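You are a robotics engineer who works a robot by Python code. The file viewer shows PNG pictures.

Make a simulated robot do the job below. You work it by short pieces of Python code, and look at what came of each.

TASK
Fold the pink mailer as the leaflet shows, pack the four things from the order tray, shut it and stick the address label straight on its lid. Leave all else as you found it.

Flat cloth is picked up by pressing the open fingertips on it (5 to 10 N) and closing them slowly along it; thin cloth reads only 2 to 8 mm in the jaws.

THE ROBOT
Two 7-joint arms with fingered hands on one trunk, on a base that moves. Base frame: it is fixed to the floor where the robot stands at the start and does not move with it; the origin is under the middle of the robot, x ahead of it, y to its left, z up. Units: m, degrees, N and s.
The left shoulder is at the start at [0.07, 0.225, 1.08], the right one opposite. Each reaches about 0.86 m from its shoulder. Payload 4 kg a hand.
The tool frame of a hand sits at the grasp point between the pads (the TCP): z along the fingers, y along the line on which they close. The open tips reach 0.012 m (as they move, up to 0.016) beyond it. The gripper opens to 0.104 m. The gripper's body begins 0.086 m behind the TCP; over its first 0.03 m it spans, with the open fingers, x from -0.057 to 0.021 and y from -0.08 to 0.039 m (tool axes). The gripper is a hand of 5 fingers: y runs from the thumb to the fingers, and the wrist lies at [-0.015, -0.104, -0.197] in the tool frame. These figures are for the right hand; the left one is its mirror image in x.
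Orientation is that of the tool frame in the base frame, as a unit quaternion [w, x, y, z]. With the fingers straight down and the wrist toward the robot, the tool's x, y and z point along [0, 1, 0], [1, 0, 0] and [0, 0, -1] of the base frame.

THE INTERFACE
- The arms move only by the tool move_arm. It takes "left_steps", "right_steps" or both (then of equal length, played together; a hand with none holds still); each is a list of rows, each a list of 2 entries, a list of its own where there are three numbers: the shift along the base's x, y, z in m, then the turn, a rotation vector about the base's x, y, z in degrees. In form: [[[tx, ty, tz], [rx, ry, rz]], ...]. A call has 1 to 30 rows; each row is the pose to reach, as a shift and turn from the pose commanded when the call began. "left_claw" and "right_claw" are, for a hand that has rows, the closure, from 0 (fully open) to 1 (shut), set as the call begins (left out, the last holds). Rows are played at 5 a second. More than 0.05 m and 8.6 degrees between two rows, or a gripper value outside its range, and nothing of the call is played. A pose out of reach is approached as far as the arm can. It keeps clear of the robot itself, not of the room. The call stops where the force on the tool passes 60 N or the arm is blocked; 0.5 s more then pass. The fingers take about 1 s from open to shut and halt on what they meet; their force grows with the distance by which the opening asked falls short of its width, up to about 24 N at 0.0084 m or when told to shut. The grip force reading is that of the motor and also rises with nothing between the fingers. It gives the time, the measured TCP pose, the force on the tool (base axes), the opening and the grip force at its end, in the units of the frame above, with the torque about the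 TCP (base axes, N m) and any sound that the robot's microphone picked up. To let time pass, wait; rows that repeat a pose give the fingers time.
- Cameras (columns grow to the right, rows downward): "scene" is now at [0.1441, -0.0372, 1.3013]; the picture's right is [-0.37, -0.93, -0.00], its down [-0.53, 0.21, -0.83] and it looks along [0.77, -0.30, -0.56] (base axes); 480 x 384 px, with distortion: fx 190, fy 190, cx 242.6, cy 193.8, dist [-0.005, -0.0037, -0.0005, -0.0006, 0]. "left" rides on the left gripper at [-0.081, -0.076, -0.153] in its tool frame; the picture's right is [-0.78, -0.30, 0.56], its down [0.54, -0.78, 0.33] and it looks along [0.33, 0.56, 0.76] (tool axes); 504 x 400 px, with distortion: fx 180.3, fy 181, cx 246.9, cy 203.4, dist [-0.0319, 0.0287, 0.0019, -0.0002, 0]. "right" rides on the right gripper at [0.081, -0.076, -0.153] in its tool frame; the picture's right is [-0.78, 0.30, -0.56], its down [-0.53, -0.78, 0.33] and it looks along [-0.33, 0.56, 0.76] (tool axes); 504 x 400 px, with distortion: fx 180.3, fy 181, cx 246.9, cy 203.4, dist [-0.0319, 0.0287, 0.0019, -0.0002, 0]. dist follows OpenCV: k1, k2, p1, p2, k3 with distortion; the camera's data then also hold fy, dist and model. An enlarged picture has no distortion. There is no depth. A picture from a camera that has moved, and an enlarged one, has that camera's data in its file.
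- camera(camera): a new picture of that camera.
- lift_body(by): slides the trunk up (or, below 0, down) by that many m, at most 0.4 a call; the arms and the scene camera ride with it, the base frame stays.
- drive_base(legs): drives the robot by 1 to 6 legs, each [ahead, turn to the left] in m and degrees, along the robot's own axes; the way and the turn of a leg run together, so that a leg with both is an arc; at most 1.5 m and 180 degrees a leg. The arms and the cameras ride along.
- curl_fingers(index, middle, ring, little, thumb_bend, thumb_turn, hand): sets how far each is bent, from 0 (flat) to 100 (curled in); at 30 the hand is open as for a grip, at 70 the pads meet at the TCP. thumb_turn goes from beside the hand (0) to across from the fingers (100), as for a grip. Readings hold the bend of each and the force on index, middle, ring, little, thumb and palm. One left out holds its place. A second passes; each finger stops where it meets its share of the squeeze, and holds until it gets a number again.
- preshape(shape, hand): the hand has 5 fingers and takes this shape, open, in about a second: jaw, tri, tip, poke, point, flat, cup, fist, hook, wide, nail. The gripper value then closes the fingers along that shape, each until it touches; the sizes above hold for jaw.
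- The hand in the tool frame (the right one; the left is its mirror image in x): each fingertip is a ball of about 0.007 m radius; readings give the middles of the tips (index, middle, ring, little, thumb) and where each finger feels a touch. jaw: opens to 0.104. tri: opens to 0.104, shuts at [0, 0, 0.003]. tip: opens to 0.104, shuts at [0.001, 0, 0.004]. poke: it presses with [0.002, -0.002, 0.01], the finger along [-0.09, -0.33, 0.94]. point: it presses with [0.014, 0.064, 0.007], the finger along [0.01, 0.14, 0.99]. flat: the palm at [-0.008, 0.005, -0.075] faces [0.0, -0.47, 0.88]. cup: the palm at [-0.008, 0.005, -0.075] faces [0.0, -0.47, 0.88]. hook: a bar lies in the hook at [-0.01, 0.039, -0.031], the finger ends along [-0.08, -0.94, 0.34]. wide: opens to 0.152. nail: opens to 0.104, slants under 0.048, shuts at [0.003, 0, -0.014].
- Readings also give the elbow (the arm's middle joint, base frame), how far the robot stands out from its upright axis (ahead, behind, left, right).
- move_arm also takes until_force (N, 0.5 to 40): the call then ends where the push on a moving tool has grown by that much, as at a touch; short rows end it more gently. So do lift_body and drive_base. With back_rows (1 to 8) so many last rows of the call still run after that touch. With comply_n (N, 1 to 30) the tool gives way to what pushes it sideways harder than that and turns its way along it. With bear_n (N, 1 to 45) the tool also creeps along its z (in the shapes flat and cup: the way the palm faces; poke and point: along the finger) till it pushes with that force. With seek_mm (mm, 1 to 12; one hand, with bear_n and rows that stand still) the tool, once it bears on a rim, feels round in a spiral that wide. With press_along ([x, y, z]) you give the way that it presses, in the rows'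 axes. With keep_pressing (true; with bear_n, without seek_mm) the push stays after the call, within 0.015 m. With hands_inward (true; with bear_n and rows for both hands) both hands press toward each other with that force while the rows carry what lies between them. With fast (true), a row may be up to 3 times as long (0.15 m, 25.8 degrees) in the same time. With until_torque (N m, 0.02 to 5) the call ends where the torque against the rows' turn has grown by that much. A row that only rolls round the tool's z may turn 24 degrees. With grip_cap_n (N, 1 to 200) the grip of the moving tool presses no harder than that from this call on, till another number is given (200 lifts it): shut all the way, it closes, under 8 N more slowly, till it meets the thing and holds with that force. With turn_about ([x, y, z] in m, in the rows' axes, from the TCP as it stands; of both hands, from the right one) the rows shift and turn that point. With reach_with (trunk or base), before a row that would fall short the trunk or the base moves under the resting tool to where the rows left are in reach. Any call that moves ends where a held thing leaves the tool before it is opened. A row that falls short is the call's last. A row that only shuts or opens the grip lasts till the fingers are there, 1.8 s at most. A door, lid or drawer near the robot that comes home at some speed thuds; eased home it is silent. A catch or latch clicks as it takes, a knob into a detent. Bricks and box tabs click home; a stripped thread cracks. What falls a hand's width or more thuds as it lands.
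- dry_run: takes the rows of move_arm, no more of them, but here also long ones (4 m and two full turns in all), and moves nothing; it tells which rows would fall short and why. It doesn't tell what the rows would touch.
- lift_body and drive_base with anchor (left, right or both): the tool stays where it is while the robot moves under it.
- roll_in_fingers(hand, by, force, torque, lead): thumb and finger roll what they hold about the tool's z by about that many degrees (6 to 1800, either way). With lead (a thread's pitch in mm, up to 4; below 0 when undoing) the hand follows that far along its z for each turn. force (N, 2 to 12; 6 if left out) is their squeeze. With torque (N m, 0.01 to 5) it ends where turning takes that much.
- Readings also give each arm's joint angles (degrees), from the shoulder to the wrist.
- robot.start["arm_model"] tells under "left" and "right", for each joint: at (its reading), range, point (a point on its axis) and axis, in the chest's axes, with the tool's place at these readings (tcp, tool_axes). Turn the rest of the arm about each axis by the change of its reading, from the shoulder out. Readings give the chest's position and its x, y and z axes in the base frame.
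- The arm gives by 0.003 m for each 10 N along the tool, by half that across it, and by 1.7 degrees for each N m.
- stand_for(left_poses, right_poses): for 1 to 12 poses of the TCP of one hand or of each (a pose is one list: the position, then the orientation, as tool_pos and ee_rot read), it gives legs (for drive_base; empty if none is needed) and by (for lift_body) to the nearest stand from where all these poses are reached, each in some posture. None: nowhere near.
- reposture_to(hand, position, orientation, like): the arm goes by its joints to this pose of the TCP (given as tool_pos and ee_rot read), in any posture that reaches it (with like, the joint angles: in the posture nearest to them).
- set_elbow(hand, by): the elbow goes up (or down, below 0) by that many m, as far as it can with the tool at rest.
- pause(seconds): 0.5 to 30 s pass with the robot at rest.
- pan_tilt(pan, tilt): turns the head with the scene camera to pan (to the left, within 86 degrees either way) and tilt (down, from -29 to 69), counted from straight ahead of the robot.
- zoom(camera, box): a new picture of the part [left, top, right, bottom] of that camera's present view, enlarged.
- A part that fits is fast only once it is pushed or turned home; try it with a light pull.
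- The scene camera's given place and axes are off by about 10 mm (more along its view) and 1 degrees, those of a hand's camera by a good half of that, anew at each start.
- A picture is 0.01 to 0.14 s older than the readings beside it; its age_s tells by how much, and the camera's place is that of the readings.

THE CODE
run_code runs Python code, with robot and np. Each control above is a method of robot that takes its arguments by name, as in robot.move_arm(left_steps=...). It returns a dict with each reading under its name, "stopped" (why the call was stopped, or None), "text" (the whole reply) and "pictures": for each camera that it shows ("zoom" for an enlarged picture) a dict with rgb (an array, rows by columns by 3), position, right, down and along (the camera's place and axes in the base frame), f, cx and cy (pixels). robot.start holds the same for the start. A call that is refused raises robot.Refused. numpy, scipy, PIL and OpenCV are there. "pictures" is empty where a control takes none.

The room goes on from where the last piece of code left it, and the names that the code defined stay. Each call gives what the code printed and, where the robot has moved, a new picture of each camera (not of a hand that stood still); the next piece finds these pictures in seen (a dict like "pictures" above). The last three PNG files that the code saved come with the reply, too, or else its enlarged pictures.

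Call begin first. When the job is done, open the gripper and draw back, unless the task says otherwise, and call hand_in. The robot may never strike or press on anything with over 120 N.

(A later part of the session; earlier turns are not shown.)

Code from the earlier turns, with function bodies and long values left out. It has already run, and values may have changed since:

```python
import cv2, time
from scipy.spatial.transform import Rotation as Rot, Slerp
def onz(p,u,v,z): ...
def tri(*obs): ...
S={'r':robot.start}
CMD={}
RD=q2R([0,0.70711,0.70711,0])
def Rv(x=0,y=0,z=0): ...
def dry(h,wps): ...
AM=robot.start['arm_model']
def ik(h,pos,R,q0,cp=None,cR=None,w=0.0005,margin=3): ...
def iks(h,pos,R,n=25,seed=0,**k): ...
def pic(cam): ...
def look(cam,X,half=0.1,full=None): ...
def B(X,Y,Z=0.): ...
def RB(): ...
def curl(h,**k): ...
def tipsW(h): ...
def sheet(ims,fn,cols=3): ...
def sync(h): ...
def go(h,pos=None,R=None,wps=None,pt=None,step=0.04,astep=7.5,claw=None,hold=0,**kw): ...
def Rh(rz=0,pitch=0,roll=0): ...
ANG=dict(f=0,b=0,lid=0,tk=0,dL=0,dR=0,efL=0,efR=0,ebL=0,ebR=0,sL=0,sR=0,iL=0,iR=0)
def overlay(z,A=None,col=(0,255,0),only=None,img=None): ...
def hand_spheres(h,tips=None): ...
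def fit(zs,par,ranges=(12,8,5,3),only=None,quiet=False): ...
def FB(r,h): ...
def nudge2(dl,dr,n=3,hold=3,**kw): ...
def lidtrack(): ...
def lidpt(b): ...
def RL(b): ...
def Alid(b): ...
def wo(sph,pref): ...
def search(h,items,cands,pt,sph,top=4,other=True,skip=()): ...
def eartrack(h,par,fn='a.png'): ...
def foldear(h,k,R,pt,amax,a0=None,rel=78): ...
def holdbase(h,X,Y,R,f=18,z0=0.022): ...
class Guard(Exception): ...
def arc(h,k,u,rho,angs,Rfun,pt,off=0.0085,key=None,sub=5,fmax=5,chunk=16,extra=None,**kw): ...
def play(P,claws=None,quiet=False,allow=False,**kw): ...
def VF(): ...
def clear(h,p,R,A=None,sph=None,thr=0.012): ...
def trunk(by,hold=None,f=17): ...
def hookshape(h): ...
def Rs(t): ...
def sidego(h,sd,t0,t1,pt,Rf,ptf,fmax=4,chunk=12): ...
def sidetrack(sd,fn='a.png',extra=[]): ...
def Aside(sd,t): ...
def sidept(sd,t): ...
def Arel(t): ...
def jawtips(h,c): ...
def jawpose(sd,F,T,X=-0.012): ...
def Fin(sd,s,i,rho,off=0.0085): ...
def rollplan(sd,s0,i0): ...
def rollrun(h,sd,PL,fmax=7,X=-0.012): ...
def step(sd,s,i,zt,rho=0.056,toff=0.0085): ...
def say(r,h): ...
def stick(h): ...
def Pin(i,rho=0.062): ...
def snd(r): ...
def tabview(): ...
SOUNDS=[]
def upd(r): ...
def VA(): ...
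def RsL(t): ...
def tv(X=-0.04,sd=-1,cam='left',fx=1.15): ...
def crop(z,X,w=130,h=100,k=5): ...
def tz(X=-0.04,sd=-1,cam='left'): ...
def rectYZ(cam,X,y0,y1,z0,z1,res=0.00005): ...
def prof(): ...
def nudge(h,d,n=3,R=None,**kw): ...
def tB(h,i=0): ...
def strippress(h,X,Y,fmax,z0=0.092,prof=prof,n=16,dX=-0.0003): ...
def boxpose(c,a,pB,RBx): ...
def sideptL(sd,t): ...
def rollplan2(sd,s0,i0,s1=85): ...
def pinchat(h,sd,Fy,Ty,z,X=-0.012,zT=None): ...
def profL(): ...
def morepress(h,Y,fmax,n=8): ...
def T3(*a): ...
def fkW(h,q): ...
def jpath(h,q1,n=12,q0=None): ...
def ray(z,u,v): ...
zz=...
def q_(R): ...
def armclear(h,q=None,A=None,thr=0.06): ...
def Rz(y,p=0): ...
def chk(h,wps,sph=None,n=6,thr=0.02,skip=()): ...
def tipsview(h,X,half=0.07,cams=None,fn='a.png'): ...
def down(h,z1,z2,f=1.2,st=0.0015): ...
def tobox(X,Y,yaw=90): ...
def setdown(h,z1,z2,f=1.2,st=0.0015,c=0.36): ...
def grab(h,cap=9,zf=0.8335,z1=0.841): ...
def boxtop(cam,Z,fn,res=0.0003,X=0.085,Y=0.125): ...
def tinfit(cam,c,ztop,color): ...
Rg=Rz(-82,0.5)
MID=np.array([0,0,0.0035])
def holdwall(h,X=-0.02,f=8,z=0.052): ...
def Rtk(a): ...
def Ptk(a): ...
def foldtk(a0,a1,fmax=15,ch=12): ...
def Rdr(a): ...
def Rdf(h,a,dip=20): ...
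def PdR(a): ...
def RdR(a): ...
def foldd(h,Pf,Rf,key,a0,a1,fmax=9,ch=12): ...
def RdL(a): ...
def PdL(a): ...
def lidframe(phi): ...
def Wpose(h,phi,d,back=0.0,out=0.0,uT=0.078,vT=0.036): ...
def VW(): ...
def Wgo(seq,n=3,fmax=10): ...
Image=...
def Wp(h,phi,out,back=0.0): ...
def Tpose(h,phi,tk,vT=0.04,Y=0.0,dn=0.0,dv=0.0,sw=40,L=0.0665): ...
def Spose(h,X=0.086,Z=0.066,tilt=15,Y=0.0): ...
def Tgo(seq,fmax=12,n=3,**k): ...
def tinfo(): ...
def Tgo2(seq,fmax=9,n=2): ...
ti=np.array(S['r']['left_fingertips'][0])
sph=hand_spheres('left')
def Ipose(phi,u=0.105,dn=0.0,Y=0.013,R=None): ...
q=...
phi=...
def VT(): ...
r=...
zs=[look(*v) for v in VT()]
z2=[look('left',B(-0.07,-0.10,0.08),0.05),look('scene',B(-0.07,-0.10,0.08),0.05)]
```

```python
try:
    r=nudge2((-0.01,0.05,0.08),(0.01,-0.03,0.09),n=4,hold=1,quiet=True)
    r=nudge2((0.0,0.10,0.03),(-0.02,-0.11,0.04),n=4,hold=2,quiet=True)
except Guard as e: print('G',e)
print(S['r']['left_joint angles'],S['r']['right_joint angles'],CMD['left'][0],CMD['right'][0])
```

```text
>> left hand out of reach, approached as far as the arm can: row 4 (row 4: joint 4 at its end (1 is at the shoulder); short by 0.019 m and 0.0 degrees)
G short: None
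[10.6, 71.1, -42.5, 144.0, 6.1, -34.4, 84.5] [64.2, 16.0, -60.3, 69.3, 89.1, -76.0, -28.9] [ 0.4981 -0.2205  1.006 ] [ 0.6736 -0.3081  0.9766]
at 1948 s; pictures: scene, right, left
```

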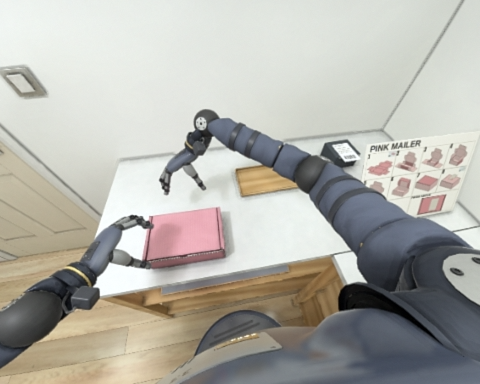

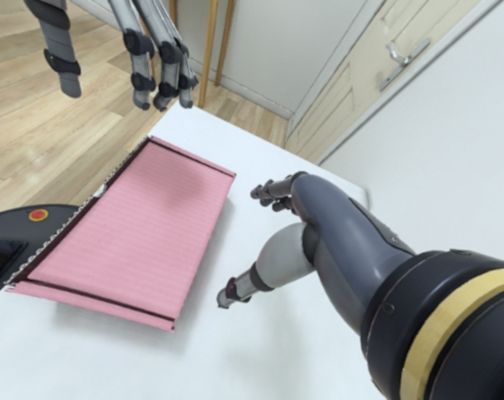

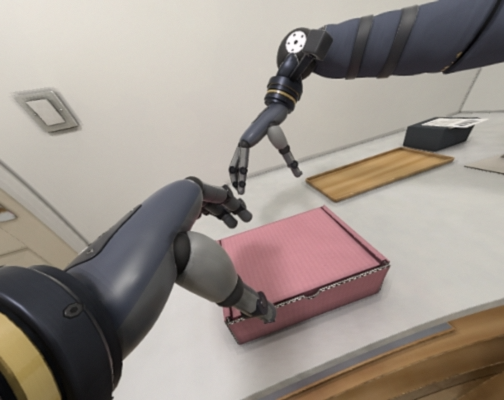

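```python
sync('left');sync('right')
try:
    r=go('left',np.array([0.58,-0.08,1.02]),CMD['left'][1],step=0.03,hold=1)
    r=go('right',np.array([0.66,-0.45,1.02]),CMD['right'][1],step=0.03,hold=1)
except Guard as e: print('G',e)
print(S['r']['left_joint angles'],S['r']['right_joint angles'])
G0=np.array([0.774,-0.977,0.89])
sph=hand_spheres('right',jawtips('right',0.7))
def Rup(y,p): return Rz(y,p)*Rot.from_rotvec([0,0,np.pi])
for nm,Rf,ps in(('thumb below',Rz,(50,60,68)),('fingers below',Rup,(80,90,100))):
    for yaw in (-50,-65,-80):
        for pt in ps:
            R=Rf(yaw,pt); p=G0-R.apply(MID); s=iks('right',p,R,n=14)
            best=[(round(a),q.round().tolist(),{k:v[0] for k,v in armclear('right',q,thr=0.03).items()}) for a,q,e in s]
            best=[b for b in best if min(list(b[2].values())+[99])>5]
            print(nm,yaw,pt,clear('right',p,R,sph=sph,thr=0.02),best[:1])
```

```text
t1949 | l tcpB [0.0046 0.2072 0.2014] idxB [0.0351 0.2006 0.2131] F [-0.3 -0.5  0.6] ff [0.1, 0.1, 0.0, 0.1, 0.1, 0.0] w 0.0794 
t1951 | r tcpB [ 0.1027 -0.1574  0.2008] idxB [ 0.0978 -0.0979  0.1984] F [-0.5 -0.4 -0.2] ff [0.1, 0.0, 0.0, 0.0, 0.0, 0.0] w 0.1041 
[42.9, 84.3, -64.7, 119.9, 71.0, -7.4, 34.5] [61.6, 36.9, -53.7, 85.7, 97.5, -83.4, -30.9]
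thumb below -50 50 {'printer': (-2, 'th2'), 'leaf3': (6, 'cuff'), 'leaf4': (20, 'cuff'), 'gusset': (-3, 'palm')} [(53, [18.0, 53.0, -35.0, 71.0, -39.0, -62.0, 113.0], {'leaf2': 8, 'leaf3': 8, 'leaf4': 24})]
thumb below -50 60 {'printer': (-4, 'th2'), 'gusset': (-3, 'palm')} [(55, [11.0, 32.0, -2.0, 63.0, -78.0, -49.0, 113.0], {'leaf1': 29, 'leaf2': 26})]
thumb below -50 68 {'table': (8, 'cuff'), 'tray': (3, 'cam'), 'printer': (-6, 'th2'), 'gusset': (-3, 'palm')} [(53, [14.0, 34.0, -11.0, 55.0, 94.0, 58.0, -53.0], {'leaf1': 27, 'leaf2': 27, 'table': 8})]
thumb below -65 50 {'printer': (-5, 'th2'), 'gusset': (15, 'palm')} [(52, [20.0, 31.0, -5.0, 62.0, -59.0, -63.0, 96.0], {})]
thumb below -65 60 {'printer': (-7, 'th2'), 'gusset': (15, 'palm')} [(51, [21.0, 28.0, -5.0, 54.0, -76.0, -63.0, 109.0], {})]
thumb below -65 68 {'table': (8, 'cuff'), 'tray': (0, 'cuff'), 'printer': (-8, 'th2'), 'gusset': (18, 'palm')} [(42, [25.0, 28.0, -13.0, 44.0, -83.0, -69.0, 120.0], {'tray': 15, 'table': 8})]
thumb below -80 50 {'printer': (-9, 'th2')} [(43, [33.0, 21.0, 3.0, 45.0, -74.0, -70.0, 98.0], {})]
thumb below -80 60 {'tray': (12, 'cuff'), 'printer': (-10, 'th2')} [(31, [38.0, 13.0, 28.0, 33.0, -115.0, -65.0, 113.0], {'tray': 22})]
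thumb below -80 68 {'table': (8, 'cuff'), 'tray': (-19, 'cuff'), 'printer': (-10, 'th2')} []
fingers below -50 80 {'table': (20, 'mid0'), 'tray': (8, 'rng0'), 'printer': (-18, 'rng1'), 'leaf3': (-24, 'cam'), 'leaf4': (-34, 'cam'), 'leaf5': (2, 'cuff'), 'gusset': (5, 'cam')} [(27, [24.0, 23.0, 21.0, 71.0, -12.0, -65.0, -145.0], {'leaf3': 28, 'leaf4': 17, 'leaf5': 12})]
fingers below -50 90 {'table': (13, 'mid0'), 'tray': (1, 'rng0'), 'printer': (-18, 'rng1'), 'leaf2': (-2, 'cam'), 'leaf3': (-34, 'cam'), 'leaf4': (-13, 'cam'), 'gusset': (17, 'cam')} [(56, [30.0, 58.0, -45.0, 72.0, 9.0, -59.0, -91.0], {'leaf3': 10, 'leaf4': 6, 'leaf5': 19})]
fingers below -50 100 {'table': (8, 'mid0'), 'tray': (-10, 'rng0'), 'printer': (-18, 'mid1'), 'leaf1': (20, 'cam'), 'leaf2': (-22, 'cam'), 'leaf3': (-27, 'cam'), 'leaf4': (18, 'cam')} [(61, [16.0, 40.0, -13.0, 69.0, -20.0, -54.0, -100.0], {'leaf3': 29})]
fingers below -65 80 {'table': (20, 'mid0'), 'tray': (7, 'rng0'), 'printer': (-18, 'rng0'), 'leaf3': (-5, 'cam'), 'leaf4': (-30, 'cam'), 'leaf5': (3, 'cam')} [(45, [44.0, 53.0, -52.0, 61.0, 23.0, -70.0, -91.0], {'leaf4': 11, 'leaf5': 13})]
fingers below -65 90 {'table': (13, 'mid0'), 'tray': (-1, 'rng0'), 'printer': (-19, 'rng0'), 'leaf3': (-5, 'cam'), 'leaf4': (-5, 'cam')} [(47, [27.0, 33.0, -7.0, 61.0, -18.0, -68.0, -106.0], {})]
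fingers below -65 100 {'table': (8, 'mid0'), 'tray': (-11, 'mid0'), 'printer': (-19, 'rng0'), 'leaf2': (18, 'cam'), 'leaf3': (1, 'cam')} [(49, [27.0, 34.0, -16.0, 58.0, -26.0, -66.0, -93.0], {})]
fingers below -80 80 {'table': (20, 'mid0'), 'tray': (7, 'mid0'), 'printer': (-19, 'rng0'), 'leaf4': (17, 'cam'), 'leaf5': (20, 'cam')} [(41, [57.0, 45.0, -68.0, 44.0, 31.0, -74.0, -81.0], {'leaf5': 30})]
fingers below -80 90 {'table': (13, 'mid0'), 'tray': (-2, 'mid0'), 'printer': (-19, 'rng0')} [(40, [41.0, 27.0, -7.0, 42.0, -28.0, -73.0, -96.0], {})]
fingers below -80 100 {'table': (8, 'mid0'), 'tray': (-13, 'mid0'), 'printer': (-19, 'rng0')} [(33, [47.0, 34.0, -46.0, 35.0, -10.0, -74.0, -76.0], {})]
at 1951 s; pictures: scene, right, left
```

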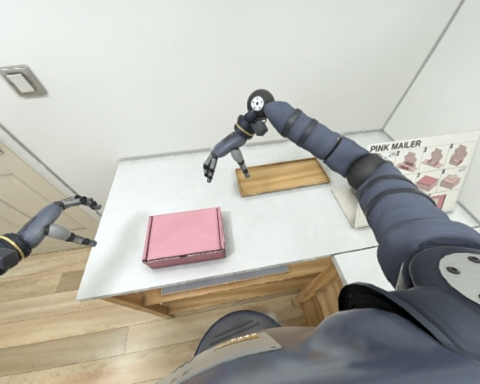

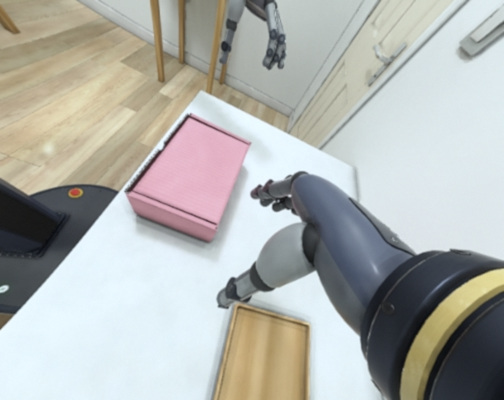

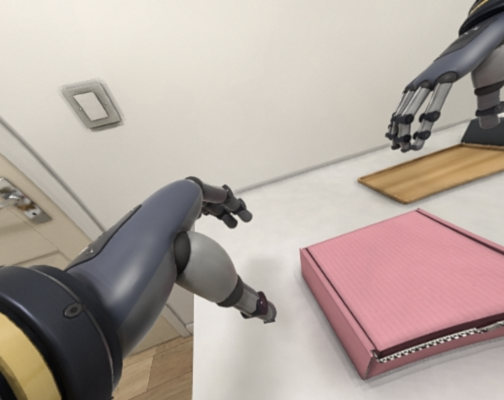

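```python
wv=[(np.array([0.66,-0.50,1.02]),Rz(45,5)),(np.array([0.68,-0.55,1.02]),Rz(0,20)),(np.array([0.70,-0.68,1.02]),Rz(-35,35)),(np.array([0.74,-0.80,1.02]),Rz(-60,42))]
chk('right',wv,thr=0.05); dry('right',wv)
q,e,a,pts=ik('right',*wv[-1],np.array([20,45,-15,90,-50,-70,96.])); print(q.round(),e)
jpath('right',q,n=9)
```

```text
[ 0.66 -0.5   1.02] [ 50.  55. -49. 118.  62. -64.  17.] {}
[ 0.68 -0.55  1.02] [ 36.  52. -46. 130.  12. -84.  65.] {}
[ 0.7  -0.68  1.02] [  27.   50.  -42.  125.  -17. -100.   80.] {}
[ 0.74 -0.8   1.02] [  31.   48.  -39.  104.  -25. -105.   85.] {}
every row is in reach
right fingertips at the last pose, as now bent (base frame): [[0.767, -0.836, 1.057], [0.753, -0.846, 1.056], [0.737, -0.852, 1.06], [0.717, -0.847, 1.072], [0.719, -0.763, 0.978]]
[ 21.  35. -20. 104. -39. -97.  71.] 1.8009241110890152e-07
0.00 [ 0.66  -0.45   1.018] elb [ 0.49 -0.76  1.13] wr [ 0.72 -0.56  1.21] {}
0.12 [ 0.682 -0.48   0.983] elb [ 0.48 -0.76  1.11] wr [ 0.71 -0.56  1.19] {}
0.25 [ 0.704 -0.514  0.957] elb [ 0.47 -0.76  1.09] wr [ 0.7  -0.57  1.17] {}
0.38 [ 0.727 -0.554  0.941] elb [ 0.46 -0.77  1.08] wr [ 0.69 -0.57  1.16] {}
0.50 [ 0.746 -0.599  0.935] elb [ 0.44 -0.77  1.06] wr [ 0.67 -0.58  1.15] {}
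0.62 [ 0.76  -0.648  0.939] elb [ 0.43 -0.77  1.04] wr [ 0.66 -0.59  1.13] {}
0.75 [ 0.765 -0.7    0.955] elb [ 0.41 -0.77  1.03] wr [ 0.65 -0.6   1.12] {}
0.88 [ 0.759 -0.752  0.982] elb [ 0.39 -0.77  1.02] wr [ 0.64 -0.61  1.11] {}
1.00 [ 0.74 -0.8   1.02] elb [ 0.37 -0.78  1.01] wr [ 0.62 -0.63  1.1 ] {}
at 1951 s; pictures: scene
```

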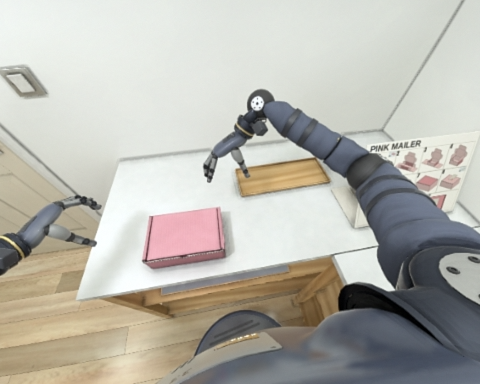

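```python
try:
    r=go('right',wps=wv[:2],step=0.035,hold=2)
    print(r['right_joint angles'])
except Guard as e: print('G',e)
r=upd(robot.pan_tilt(pan=-58,tilt=45))
p=pic('scene'); Image.fromarray(cv2.resize(p['rgb'],None,fx=2,fy=2)).save('b.png')
```

```text
t1954 | r tcpB [ 0.1254 -0.2566  0.2014] idxB [ 0.1817 -0.2473  0.219 ] F [ 0.1 -0.4  0. ] ff [0.0, 0.1, 0.1, 0.0, 0.0, 0.0] w 0.1041 
[39.8, 53.5, -50.7, 130.4, 12.3, -82.8, 68.7]
at 1955 s; pictures: scene, right, b.png
```

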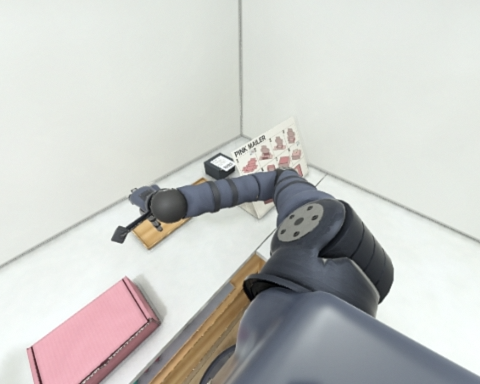

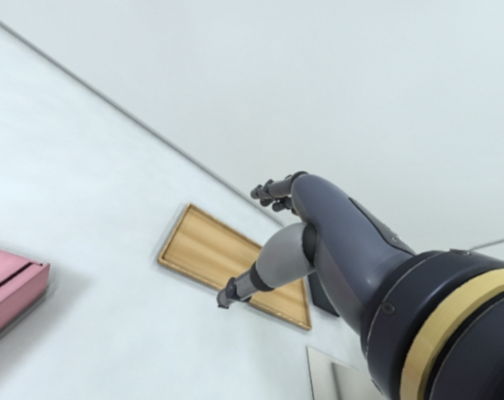

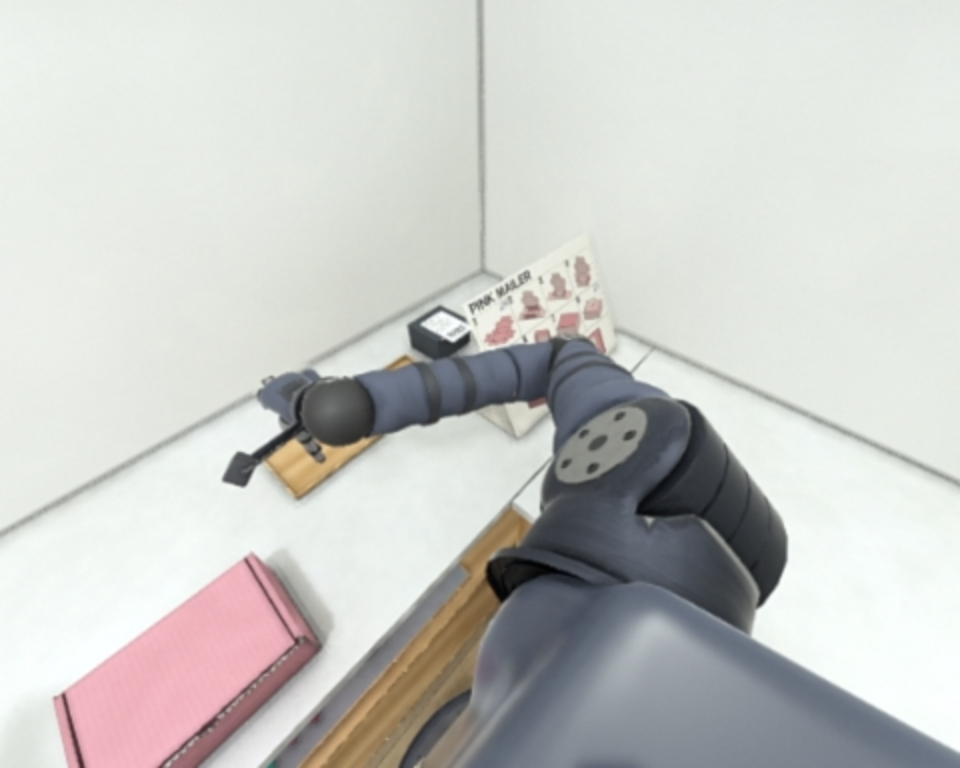

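```python
print(S['r']['right_elbow'])
r=upd(robot.set_elbow(hand='right',by=-0.12)); print(r['right_elbow'],r['right_joint angles']); sync('right')
z=look('scene',[0.55,-1.13,0.90],0.11); Image.fromarray(cv2.resize(np.array(z['rgb']),None,fx=2,fy=2)).save('a.png')
chk('right',wv[2:],thr=0.05)
```

```text
[0.4014, -0.8504, 1.0998]
[0.3503, -0.7555, 0.9844] [17.9, 30.1, -19.9, 130.4, 3.3, -86.9, 38.6]
[ 0.7  -0.68  1.02] [ 12.  29. -17. 124. -31. -90.  57.] {}
[ 0.74 -0.8   1.02] [ 20.  29. -14. 103. -44. -92.  66.] {}
at 1957 s; pictures: scene, a.png
```

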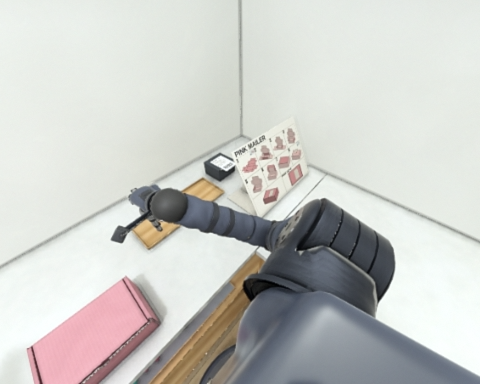

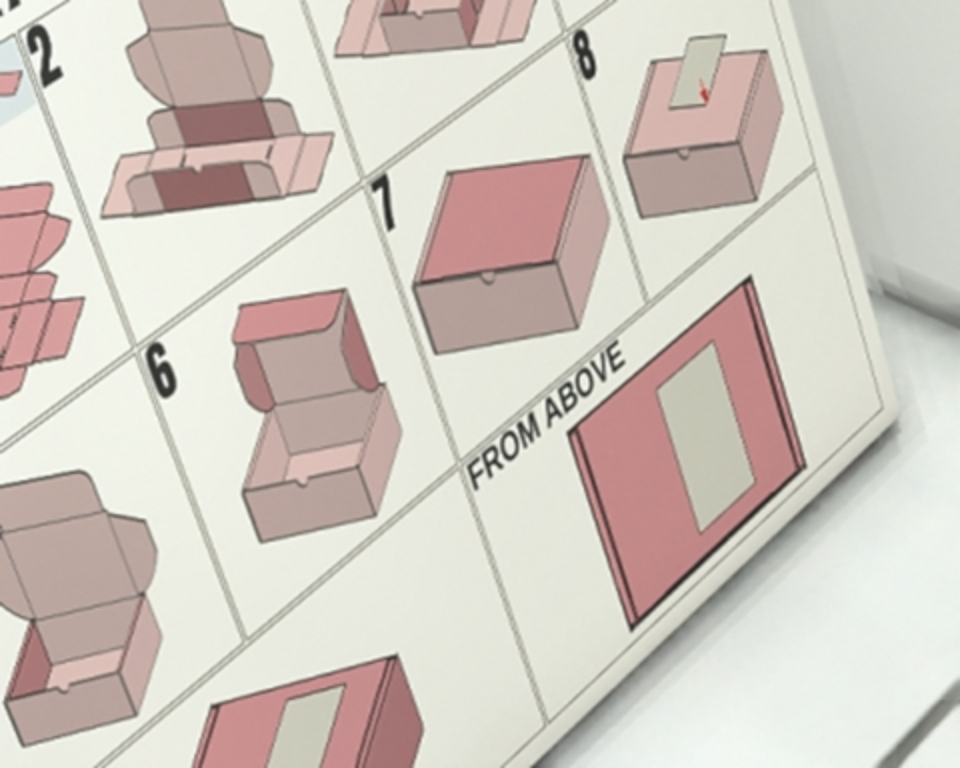

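```python
Hm=cv2.getPerspectiveTransform(np.float32([(568,433),(752,277),(806,467),(632,631)]),np.float32([(.079,.1198),(.079,-.1198),(-.079,-.1198),(-.079,.1198)]))
Lc=cv2.perspectiveTransform(np.float32([[(656,388),(714,340),(755,481),(701,533)]]),Hm)[0]; print(Lc.round(4),Lc.mean(0))
try:
    r=go('right',wps=wv[2:],step=0.03,hold=3)
    print(r['right_joint angles'],r['right_elbow'])
except Guard as e: print('G',e)
LC=np.array([0.817,-1.0,0.89])
V1=look('right',LC,0.09); S1=look('scene',LC,0.09)
sheet([cv2.resize(np.array(V1['rgb']),None,fx=2,fy=2),cv2.resize(np.array(S1['rgb']),None,fx=2,fy=2)],'a.png',2)
```

```text
[[ 0.0605  0.0187]
 [ 0.0593 -0.0577]
 [-0.0564 -0.0573]
 [-0.0576  0.018 ]] [ 0.0014 -0.0196]
t1960 | r tcpB [ 0.2008 -0.5026  0.2004] idxB [ 0.2314 -0.5379  0.2376] F [ 0.1 -0.5  0.2] ff [0.0, 0.1, 0.0, 0.0, 0.0, 0.0] w 0.1041 
[19.7, 28.1, -12.6, 103.0, -44.8, -91.7, 65.6] [0.3616, -0.7447, 0.985]
at 1960 s; pictures: scene, right
```

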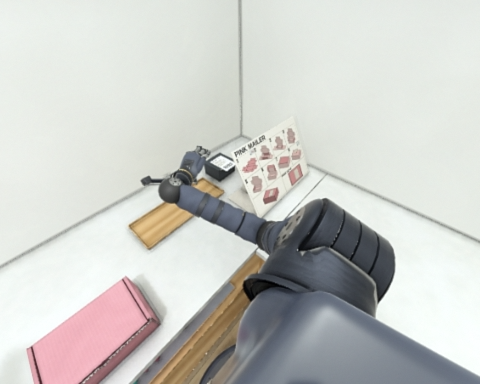

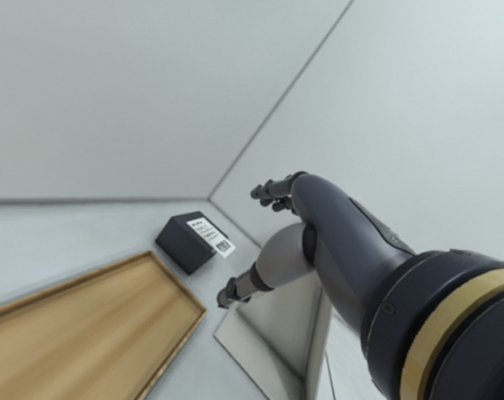

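```python
import os
print(os.getcwd(),os.path.getsize('a.png'),V1['rgb'].shape,S1['rgb'].shape)
Image.fromarray(cv2.resize(np.array(V1['rgb']),None,fx=2,fy=2)).save('v1.png')
Image.fromarray(cv2.resize(np.array(S1['rgb']),None,fx=2,fy=2)).save('s1.png')
```

```text
/workdir/runs/start0 1186735 (396, 504, 3) (384, 480, 3)
at 1960 s; pictures: v1.png, s1.png
```

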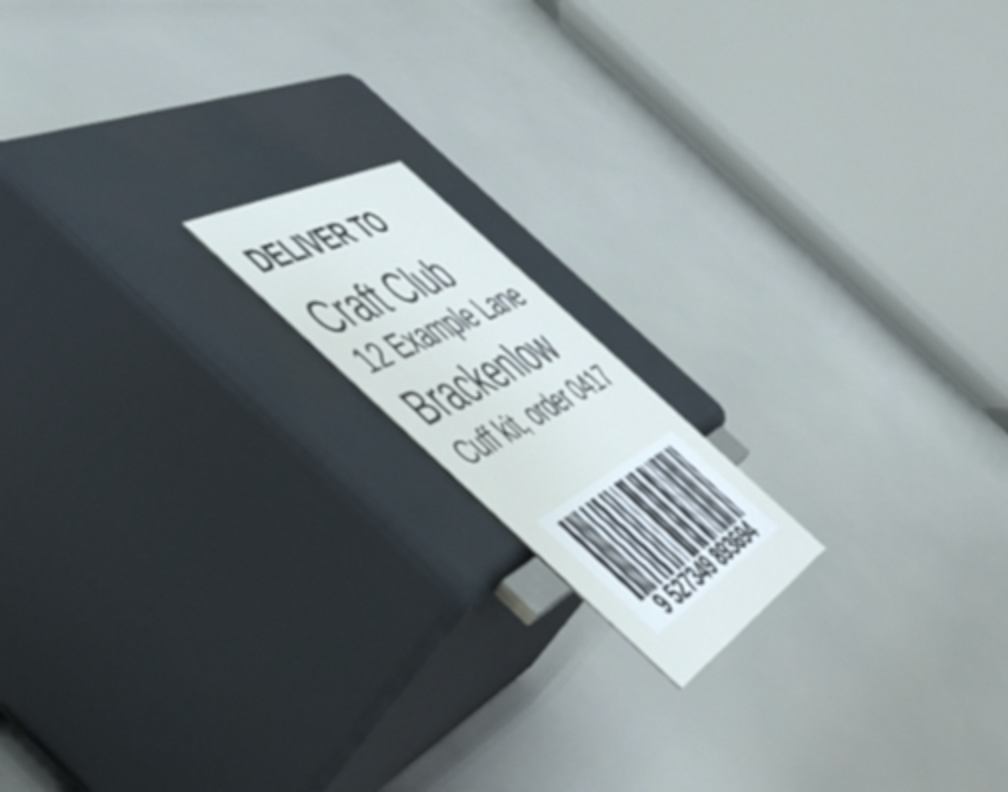

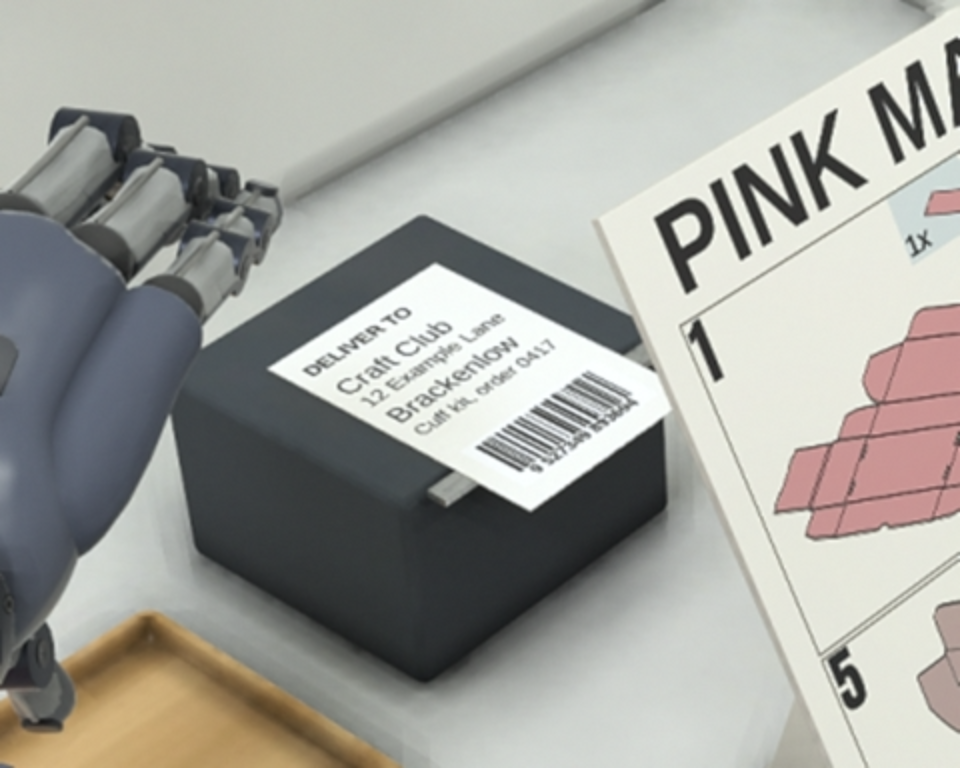

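```python
c1=[(182,222),(401,161),(826,548),(682,688)]; cs=[(268,369),(435,263),(672,409),(530,510)]
for a,b in zip(c1,cs): print(tri((V1,a[0]/2-.25,a[1]/2-.25),(S1,b[0]/2-.25,b[1]/2-.25)))
print('bar',tri((V1,535/2,615/2),(S1,447/2,500/2)),tri((V1,499/2,583/2),(S1,428/2,490/2)))
r=go('right',claw=0.6,pos=CMD['right'][0],R=CMD['right'][1],hold=6)
w2=[(np.array([0.76,-0.88,0.96]),Rz(-62,52))]
chk('right',w2,thr=0.05)
```

```text
(array([ 0.8698, -0.9587,  0.8941]), [0.0004, 0.0004])
(array([ 0.8709, -1.0343,  0.8944]), [0.0006, 0.0006])
(array([ 0.756 , -1.0234,  0.8981]), [0.0012, 0.0012])
(array([ 0.7564, -0.9604,  0.894 ]), [0.0005, 0.0005])
bar (array([ 0.7805, -0.9494,  0.892 ]), [0.0006, 0.0006]) (array([ 0.7881, -0.9489,  0.8921]), [0.0007, 0.0007])
t1962 | r tcpB [ 0.2008 -0.5025  0.2001] idxB [ 0.2183 -0.5188  0.2155] F [ 0.2  0.1 -0. ] ff [0.0, 0.1, 0.0, 0.0, 0.0, 0.1] w 0.0423 
[ 0.76 -0.88  0.96] [ 16.  33. -14.  86. -53. -79.  85.] {'leaf5': (29, 'palm')}
at 1962 s; pictures: scene, right
```

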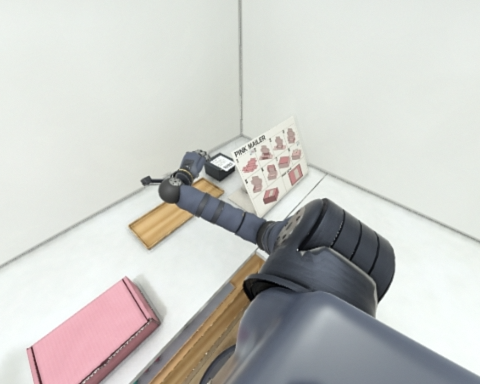

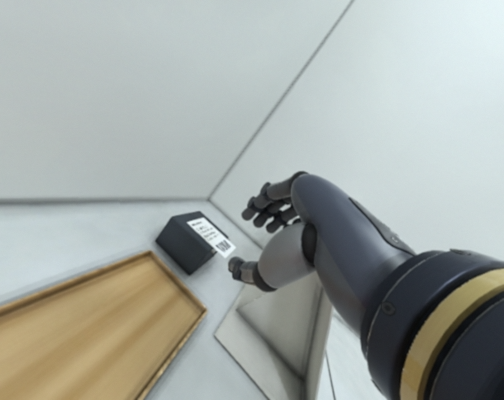

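```python
try:
    r=go('right',wps=[(np.array([0.755,-0.82,0.97]),Rz(-62,50))]+w2,step=0.02,hold=3)
    print(r['right_joint angles'],r['right_elbow'])
except Guard as e: print('G',e)
V2=look('right',np.array([0.79,-0.99,0.89]),0.09)
Image.fromarray(cv2.resize(np.array(V2['rgb']),None,fx=2,fy=2)).save('v2.png')
```

```text
t1964 | r tcpB [ 0.2217 -0.5834  0.1424] idxB [ 0.2371 -0.5976  0.1616] F [-0.1 -0.2  0.2] ff [0.0, 0.0, 0.1, 0.1, 0.0, 0.0] w 0.0423 
[16.0, 32.9, -13.6, 85.5, -53.1, -78.8, 84.9] [0.3433, -0.7739, 0.9909]
at 1964 s; pictures: scene, right, v2.png
```

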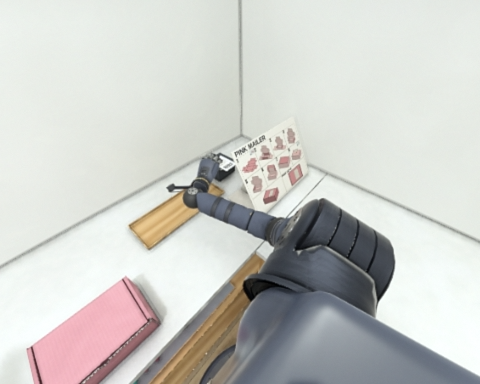

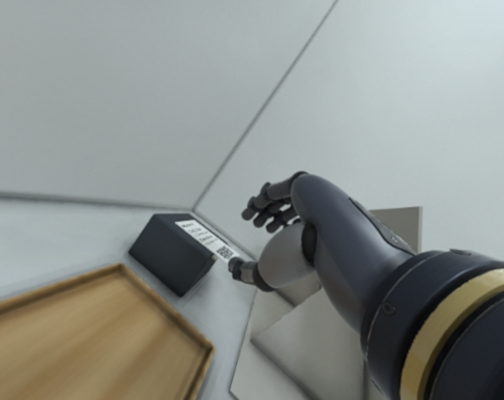

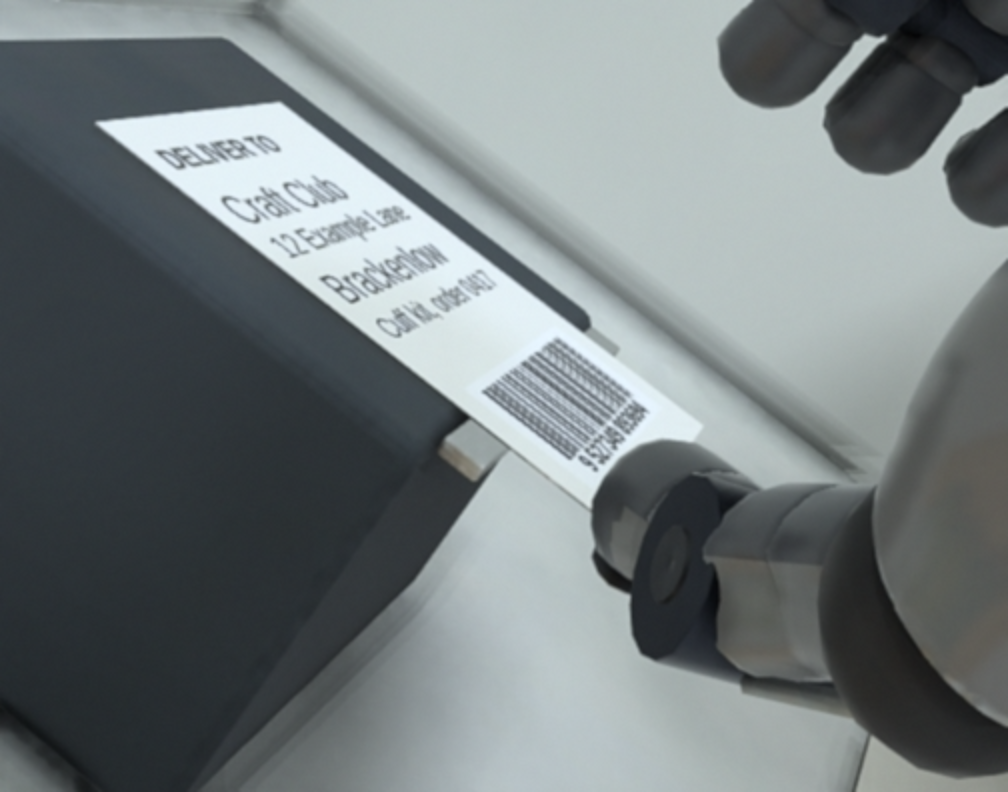

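```python
f2=lambda p,a:(p,a[0]/2-.25,a[1]/2-.25)
for a,b,c in zip(c1[:3],[(94,123),(283,102),(703,426)],cs[:3]): print(tri(f2(V1,a),f2(V2,b)),tri(f2(V1,a),f2(V2,b),f2(S1,c))[0])
print('bar',tri(f2(V1,(535,615)),f2(V2,(481,468))),tri(f2(V1,(499,583)),f2(V2,(441,440))))
for a in c1: print(onz(*f2(V1,a),0.894).round(4))
curl('right',thumb_bend=40)
for b in (66,70,73,76,80):
    curl('right',index=b,middle=b)
```

```text
(array([ 0.8682, -0.9546,  0.8959]), [0.0002, 0.0002]) [ 0.8699 -0.9587  0.8942]
(array([ 0.8686, -1.0277,  0.8969]), [0.0002, 0.0002]) [ 0.8708 -1.0341  0.8947]
(array([ 0.758 , -1.0352,  0.8942]), [0.0007, 0.0007]) [ 0.7572 -1.0247  0.8973]
bar (array([ 0.7801, -0.9436,  0.8949]), [0.0006, 0.0006]) (array([ 0.7877, -0.9441,  0.8943]), [0.0006, 0.0006])
[ 0.8694 -0.9581  0.894 ]
[ 0.8706 -1.0342  0.894 ]
[ 0.7573 -1.0351  0.894 ]
[ 0.7561 -0.9595  0.894 ]
right [54.0, 54.0, 54.0, 54.0, 42.0, 100.0] [[0.0059, 0.0275, 0.004], [-0.0113, 0.0289, 0.0037], [-0.0278, 0.028, 0.0003], [-0.0418, 0.0311, -0.0119], [-0.003, -0.0476, 0.003]] [0.0, 0.0, 0.0, 0.0, 0.0, 0.0]
right [65.0, 66.0, 54.0, 54.0, 42.0, 100.0] [[0.0065, 0.0125, 0.0035], [-0.0109, 0.0126, 0.0049], [-0.0278, 0.028, 0.0003], [-0.0418, 0.0311, -0.0119], [-0.003, -0.0476, 0.003]] [0.1, 0.0, 0.0, 0.1, 0.0, 0.1]
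right [70.0, 70.0, 54.0, 54.0, 43.0, 100.0] [[0.0067, 0.0069, 0.0041], [-0.0115, 0.0088, 0.0042], [-0.0278, 0.028, 0.0003], [-0.0418, 0.0311, -0.0119], [-0.003, -0.0476, 0.003]] [0.0, 0.0, 0.0, 0.1, 0.0, 0.1]
right [73.0, 73.0, 54.0, 54.0, 44.0, 100.0] [[0.0058, -0.0002, -0.0005], [-0.0112, 0.0015, -0.001], [-0.0278, 0.028, 0.0003], [-0.0418, 0.0311, -0.0119], [-0.003, -0.0476, 0.003]] [0.0, 0.1, 0.0, 0.1, 0.0, 0.0]
right [76.0, 76.0, 54.0, 54.0, 44.0, 100.0] [[0.0053, -0.0058, -0.0053], [-0.01, -0.0039, -0.0075], [-0.0278, 0.028, 0.0003], [-0.0418, 0.0311, -0.0119], [-0.003, -0.0476, 0.003]] [0.1, 0.0, 0.1, 0.0, 0.1, 0.1]
right [80.0, 80.0, 54.0, 54.0, 45.0, 100.0] [[0.0051, -0.0116, -0.0138], [-0.0084, -0.0092, -0.0155], [-0.0278, 0.028, 0.0003], [-0.0418, 0.0311, -0.0119], [-0.003, -0.0476, 0.003]] [0.0, 0.0, 0.1, 0.0, 0.0, 0.0]
at 1970 s; pictures: scene, right
```

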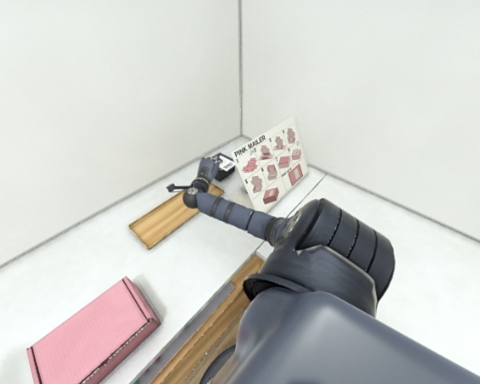

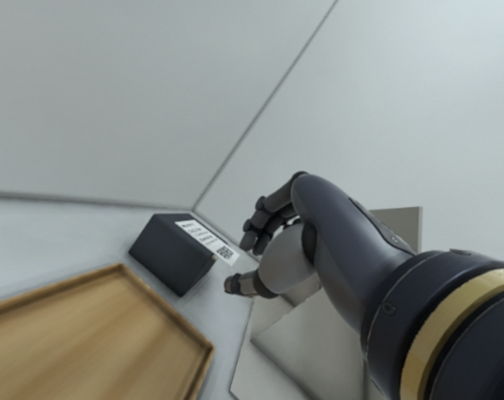

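```python
curl('right',index=75,middle=75)
r=curl('right',thumb_bend=75); TP=np.array(r['right_fingertips']); print(r['right_touch'])
zz=look('right',tipsW('right')[4],0.04); Image.fromarray(np.array(zz['rgb'])).save('t.png')
curl('right',thumb_bend=48)
LAB=dict(c=np.array([0.8134,-0.9968,0.894]),a=0.7)
def Rg(yaw=-62,pitch=60,roll=6): return Rv(z=yaw)*Rv(x=roll)*Rv(y=-pitch)*RD
RG=Rg(); print((RG.apply(TP)-RG.apply(TP[4])).round(4))
PG=np.array([0.7705,-0.980,0.894-0.0075])-RG.apply(TP[4])
RL=Rv(z=LAB['a']); Gp=RL.inv().apply(PG-LAB['c']); GR=RL.inv()*RG
sphG=hand_spheres('right',TP); print(PG,clear('right',PG,RG,sph=sphG,thr=0.03))
def Lpose(tau,dz=0.0,X=0.0014,Y=-0.0196):
    Rl=RB()*Rv(y=tau); far=B(X+0.057,Y,0.0808+dz); c=far-Rl.apply([0.057,0,0]); return c+Rl.apply(Gp),Rl*GR
ANG.update(lid=88.8,b=91.7,tk=90)
for tau in (10,14,18,22): print(tau,Lpose(tau)[0].round(3),clear('right',*Lpose(tau),sph=sphG,thr=0.02))
```

```text
right [75.0, 75.0, 54.0, 54.0, 45.0, 100.0] [[0.0046, -0.0038, -0.004], [-0.011, -0.003, -0.004], [-0.0278, 0.028, 0.0003], [-0.0418, 0.0311, -0.0119], [-0.003, -0.0476, 0.003]] [0.0, 0.0, 0.0, 0.0, 0.0, 0.0]
right [74.0, 75.0, 54.0, 54.0, 69.0, 100.0] [[0.0049, 0.0007, -0.0021], [-0.011, -0.003, -0.004], [-0.0278, 0.028, 0.0003], [-0.0418, 0.0311, -0.0119], [0.0024, -0.0084, 0.003]] [0.0, 0.0, 0.0, 0.1, 0.1, 0.1]
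Traceback (most recent call last):
  File "code270", line 2, in <module>
    r=curl('right',thumb_bend=75); TP=np.array(r['right_fingertips']); print(r['right_touch'])
                                                                             ~^^^^^^^^^^^^^^^
KeyError: 'right_touch'
at 1972 s; pictures: scene, right
```

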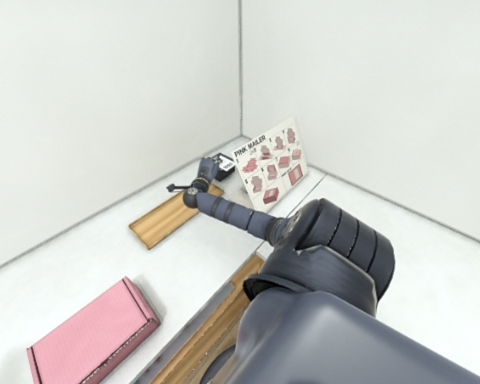

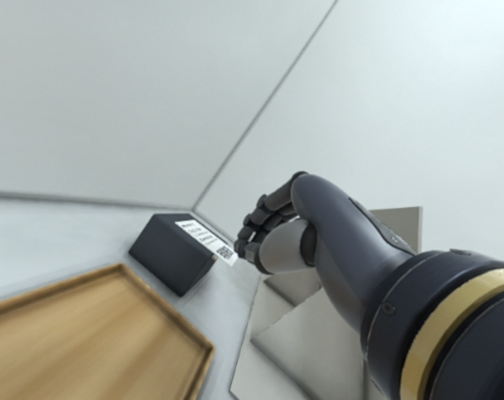

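```python
zz=look('right',tipsW('right')[4],0.04); Image.fromarray(np.array(zz['rgb'])).save('t.png')
for b in (66,63,58,50): curl('right',thumb_bend=b)
TP=np.array([[0.005,-0.003,-0.0035],[-0.011,-0.0025,-0.004],[-0.0278,0.028,0.0003],[-0.0418,0.0311,-0.0119],[0.001,-0.0155,0.003]])
LAB=dict(c=np.array([0.8134,-0.9968,0.894]),a=0.7)
def Rg(yaw=-62,pitch=60,roll=3): return Rv(z=yaw)*Rv(x=roll)*Rv(y=-pitch)*RD
RG=Rg(); print((RG.apply(TP)-RG.apply(TP[4])).round(4))
PG=np.array([0.7710,-0.980,0.894-0.0075])-RG.apply(TP[4])
RL=Rv(z=LAB['a']); Gp=RL.inv().apply(PG-LAB['c']); GR=RL.inv()*RG
sphG=hand_spheres('right',TP); print(PG,clear('right',PG,RG,sph=sphG,thr=0.03))
def Lpose(tau,dz=0.0,X=0.0014,Y=-0.0196):
    Rl=RB()*Rv(y=tau); far=B(X+0.057,Y,0.0808+dz); c=far-Rl.apply([0.057,0,0]); return c+Rl.apply(Gp),Rl*GR
ANG.update(lid=88.8,b=91.7,tk=90)
for tau in (10,14,18,22): print(tau,Lpose(tau)[0].round(3),clear('right',*Lpose(tau),sph=sphG,thr=0.02))
```

```text
right [75.0, 75.0, 54.0, 54.0, 66.0, 100.0] [[0.0049, -0.0022, -0.003], [-0.011, -0.003, -0.004], [-0.0278, 0.028, 0.0003], [-0.0418, 0.0311, -0.0119], [0.0009, -0.0137, 0.0026]] [0.0, 0.0, 0.1, 0.1, 0.0, 0.1]
right [75.0, 75.0, 54.0, 54.0, 64.0, 100.0] [[0.0049, -0.0022, -0.003], [-0.011, -0.003, -0.004], [-0.0278, 0.028, 0.0003], [-0.0418, 0.0311, -0.0119], [0.0007, -0.0178, 0.0025]] [0.0, 0.1, 0.0, 0.1, 0.0, 0.0]
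right [75.0, 75.0, 54.0, 54.0, 58.0, 100.0] [[0.0049, -0.0022, -0.003], [-0.011, -0.003, -0.004], [-0.0278, 0.028, 0.0003], [-0.0418, 0.0311, -0.0119], [0.001, -0.0247, 0.0024]] [0.0, 0.0, 0.1, 0.0, 0.0, 0.0]
right [75.0, 75.0, 54.0, 54.0, 55.0, 100.0] [[0.0049, -0.0022, -0.003], [-0.011, -0.003, -0.004], [-0.0278, 0.028, 0.0003], [-0.0418, 0.0311, -0.0119], [0.0003, -0.033, 0.0032]] [0.0, 0.0, 0.1, 0.0, 0.0, 0.0]
[[ 0.0032  0.001   0.0143]
 [-0.0111 -0.0064  0.0141]
 [-0.0181 -0.0316  0.0375]
 [-0.0351 -0.0304  0.0455]
 [ 0.      0.      0.    ]]
[ 0.7718 -0.9854  0.9014] {'printer': (-9, 'th2'), 'gusset': (3, 'palm')}
10 [ 0.527 -0.294  0.924] {'f': (15, 'th0+'), 'lid': (3, 'th1-'), 'tk': (12, 'th0+')}
14 [ 0.529 -0.294  0.93 ] {'lid': (10, 'th2-')}
18 [ 0.532 -0.294  0.937] {'lid': (17, 'th2-')}
22 [ 0.535 -0.294  0.943] {}
at 1975 s; pictures: scene, right, t.png
```

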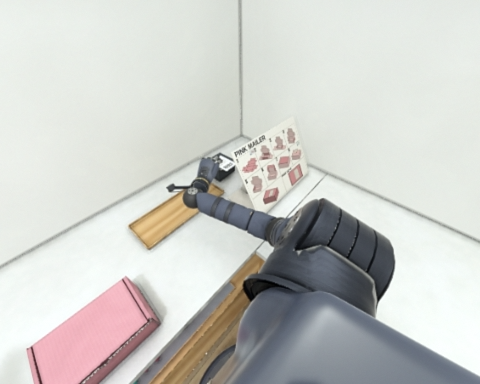

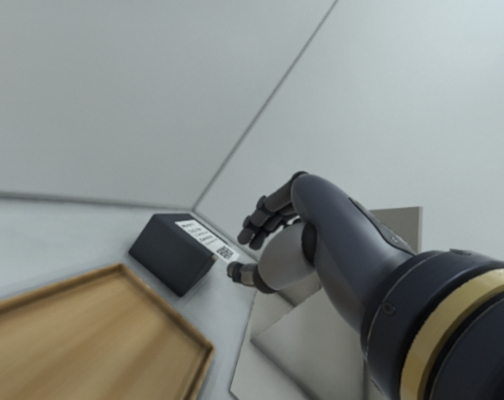

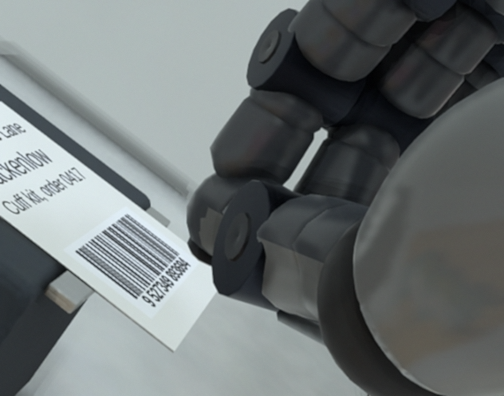

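```python
pP,RP=Lpose(15)
_,_,pts=ik('right',pP,RP,np.array([16,33,-14,86,-53,-79,85.]))[1:]; print('wrist',pP+RP.apply([-0.015,-0.104,-0.197]))
pin=B(0.052,-0.0196,0.0895)
res=[]
for bx,by,hd in [(0.126,-0.398,8),(0.0,-0.3,0),(0.0,-0.15,0),(0.0,0.0,0),(0.05,-0.15,-20),(0.05,-0.05,-20),(0.08,0.0,-30),(0.1,0.05,-35),(0.05,0.1,-30),(0.1,0.15,-45)]:
    for cz in (1.1,1.25):
        C=Rv(z=hd).as_matrix(); cp=[bx,by,cz]
        q,e,a,pts=ik('right',pP,RP,np.array([16,20,-14,86,-53,-79,85.]),cp=cp,cR=C)
        rg=np.array(AM['right']['range']); m=np.min(np.minimum(q-rg[:,0],rg[:,1]-q))
        RLh=Rh(-90,15); ql,el,al,_=ik('left',pin,RLh,np.array([50,40,-60,80,-20,40,60.]),cp=cp,cR=C)
        print(bx,by,hd,cz,'R',q.round(),round(e,3),round(m),pts[3].round(2),'L',ql.round(),round(el,3))
```

```text
wrist [ 0.4292 -0.0981  0.9693]
0.126 -0.398 8 1.1 R [  15.  -20.  -63.   91. -107. -112.   48.] 0.053 3 [ 0.3  -0.47  0.81] L [ 87.  37. -90.  92. -49.  55. 119.] 0.0
0.126 -0.398 8 1.25 R [   7.  -20.  -58.   77.  -97. -112.   73.] 0.046 3 [ 0.25 -0.48  0.95] L [ 64.  33. -81.  83. -62.  54. 109.] 0.0
0.0 -0.3 0 1.1 R [  33.  -20.  -53.   78.  -87. -112.   54.] 0.025 3 [ 0.25 -0.4   0.85] L [ 88.  20. -92.  60. -43.  60. 112.] 0.0
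0.0 -0.3 0 1.25 R [  28.  -20.  -55.   59.  -77. -112.   79.] 0.022 3 [ 0.22 -0.4   0.99] L [ 71.  15. -86.  48. -50.  58.  99.] 0.0
0.0 -0.15 0 1.1 R [  29.  -11.  -41.   92.  -90. -109.   47.] 0.0 6 [ 0.24 -0.3   0.83] L [ 89.  -3. -94.  40. -42.  57. 115.] 0.0
0.0 -0.15 0 1.25 R [  22.   -8.  -44.   75.  -83. -109.   73.] 0.0 6 [ 0.21 -0.31  0.95] L [ 73. -14. -90.  15. -45.  59.  95.] 0.0
0.0 0.0 0 1.1 R [  26.   10.  -33.  109.  -74. -105.   45.] 0.0 10 [ 0.23 -0.27  0.81] L [ 86. -20. -90.  29. -50.  46. 119.] 0.029
0.0 0.0 0 1.25 R [ 15.   9. -33.  92. -76. -99.  70.] 0.0 16 [ 0.17 -0.27  0.94] L [ 70. -20. -90.  26. -54.  37. 108.] 0.045
0.05 -0.15 -20 1.1 R [  31.  -20.  -61.   86.  -81. -112.   51.] 0.003 3 [ 0.24 -0.32  0.85] L [ 92.  38. -98.  88. -58.  38. 141.] 0.0
0.05 -0.15 -20 1.25 R [  24.  -19.  -63.   65.  -78. -109.   77.] 0.0 4 [ 0.2  -0.31  0.97] L [ 68.  35. -87.  79. -68.  35. 130.] 0.0
0.05 -0.05 -20 1.1 R [  31.   -8.  -55.   97.  -76. -107.   48.] 0.0 8 [ 0.23 -0.29  0.83] L [  94.   21. -101.   74.  -54.   35.  142.] 0.0
0.05 -0.05 -20 1.25 R [  23.   -5.  -58.   80.  -75. -103.   73.] 0.0 12 [ 0.18 -0.29  0.95] L [ 72.  18. -92.  64. -64.  33. 131.] 0.0
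0.08 0.0 -30 1.1 R [  37.   -4.  -64.  100.  -65. -109.   51.] 0.0 6 [ 0.23 -0.3   0.84] L [ 106.   27. -119.   85.  -46.   21.  148.] 0.0
0.08 0.0 -30 1.25 R [ 21.  -5. -60.  83. -75. -96.  72.] 0.0 18 [ 0.16 -0.25  0.95] L [  79.   26. -105.   75.  -67.   19.  146.] 0.0
0.1 0.05 -35 1.1 R [  36.   -1.  -62.  103.  -62. -104.   51.] 0.0 11 [ 0.21 -0.27  0.84] L [ 113.   22. -132.   85.  -27.   13.  139.] 0.0
0.1 0.05 -35 1.25 R [ 19.  -2. -58.  86. -75. -89.  71.] 0.0 21 [ 0.14 -0.22  0.94] L [  86.   23. -118.   76.  -61.   10.  152.] 0.0
0.05 0.1 -30 1.1 R [ 35.   0. -48.  98. -62. -92.  51.] 0.0 23 [ 0.18 -0.22  0.84] L [  97.    9. -112.   53.  -40.   32.  138.] 0.0
0.05 0.1 -30 1.25 R [ 25.   1. -51.  80. -69. -85.  74.] 0.0 24 [ 0.14 -0.2   0.96] L [ 72.   5. -89.  40. -62.  34. 129.] 0.0
0.1 0.15 -45 1.1 R [ 39.  -1. -57.  96. -54. -87.  54.] 0.0 22 [ 0.16 -0.19  0.85] L [ 114.   18. -140.   75.   -7.   13.  128.] 0.0
0.1 0.15 -45 1.25 R [ 27.  -2. -58.  78. -67. -77.  75.] 0.0 21 [ 0.12 -0.15  0.96] L [  88.   20. -123.   65.  -41.    9.  141.] 0.0
at 1975 s; pictures: none, as the robot has not moved
```

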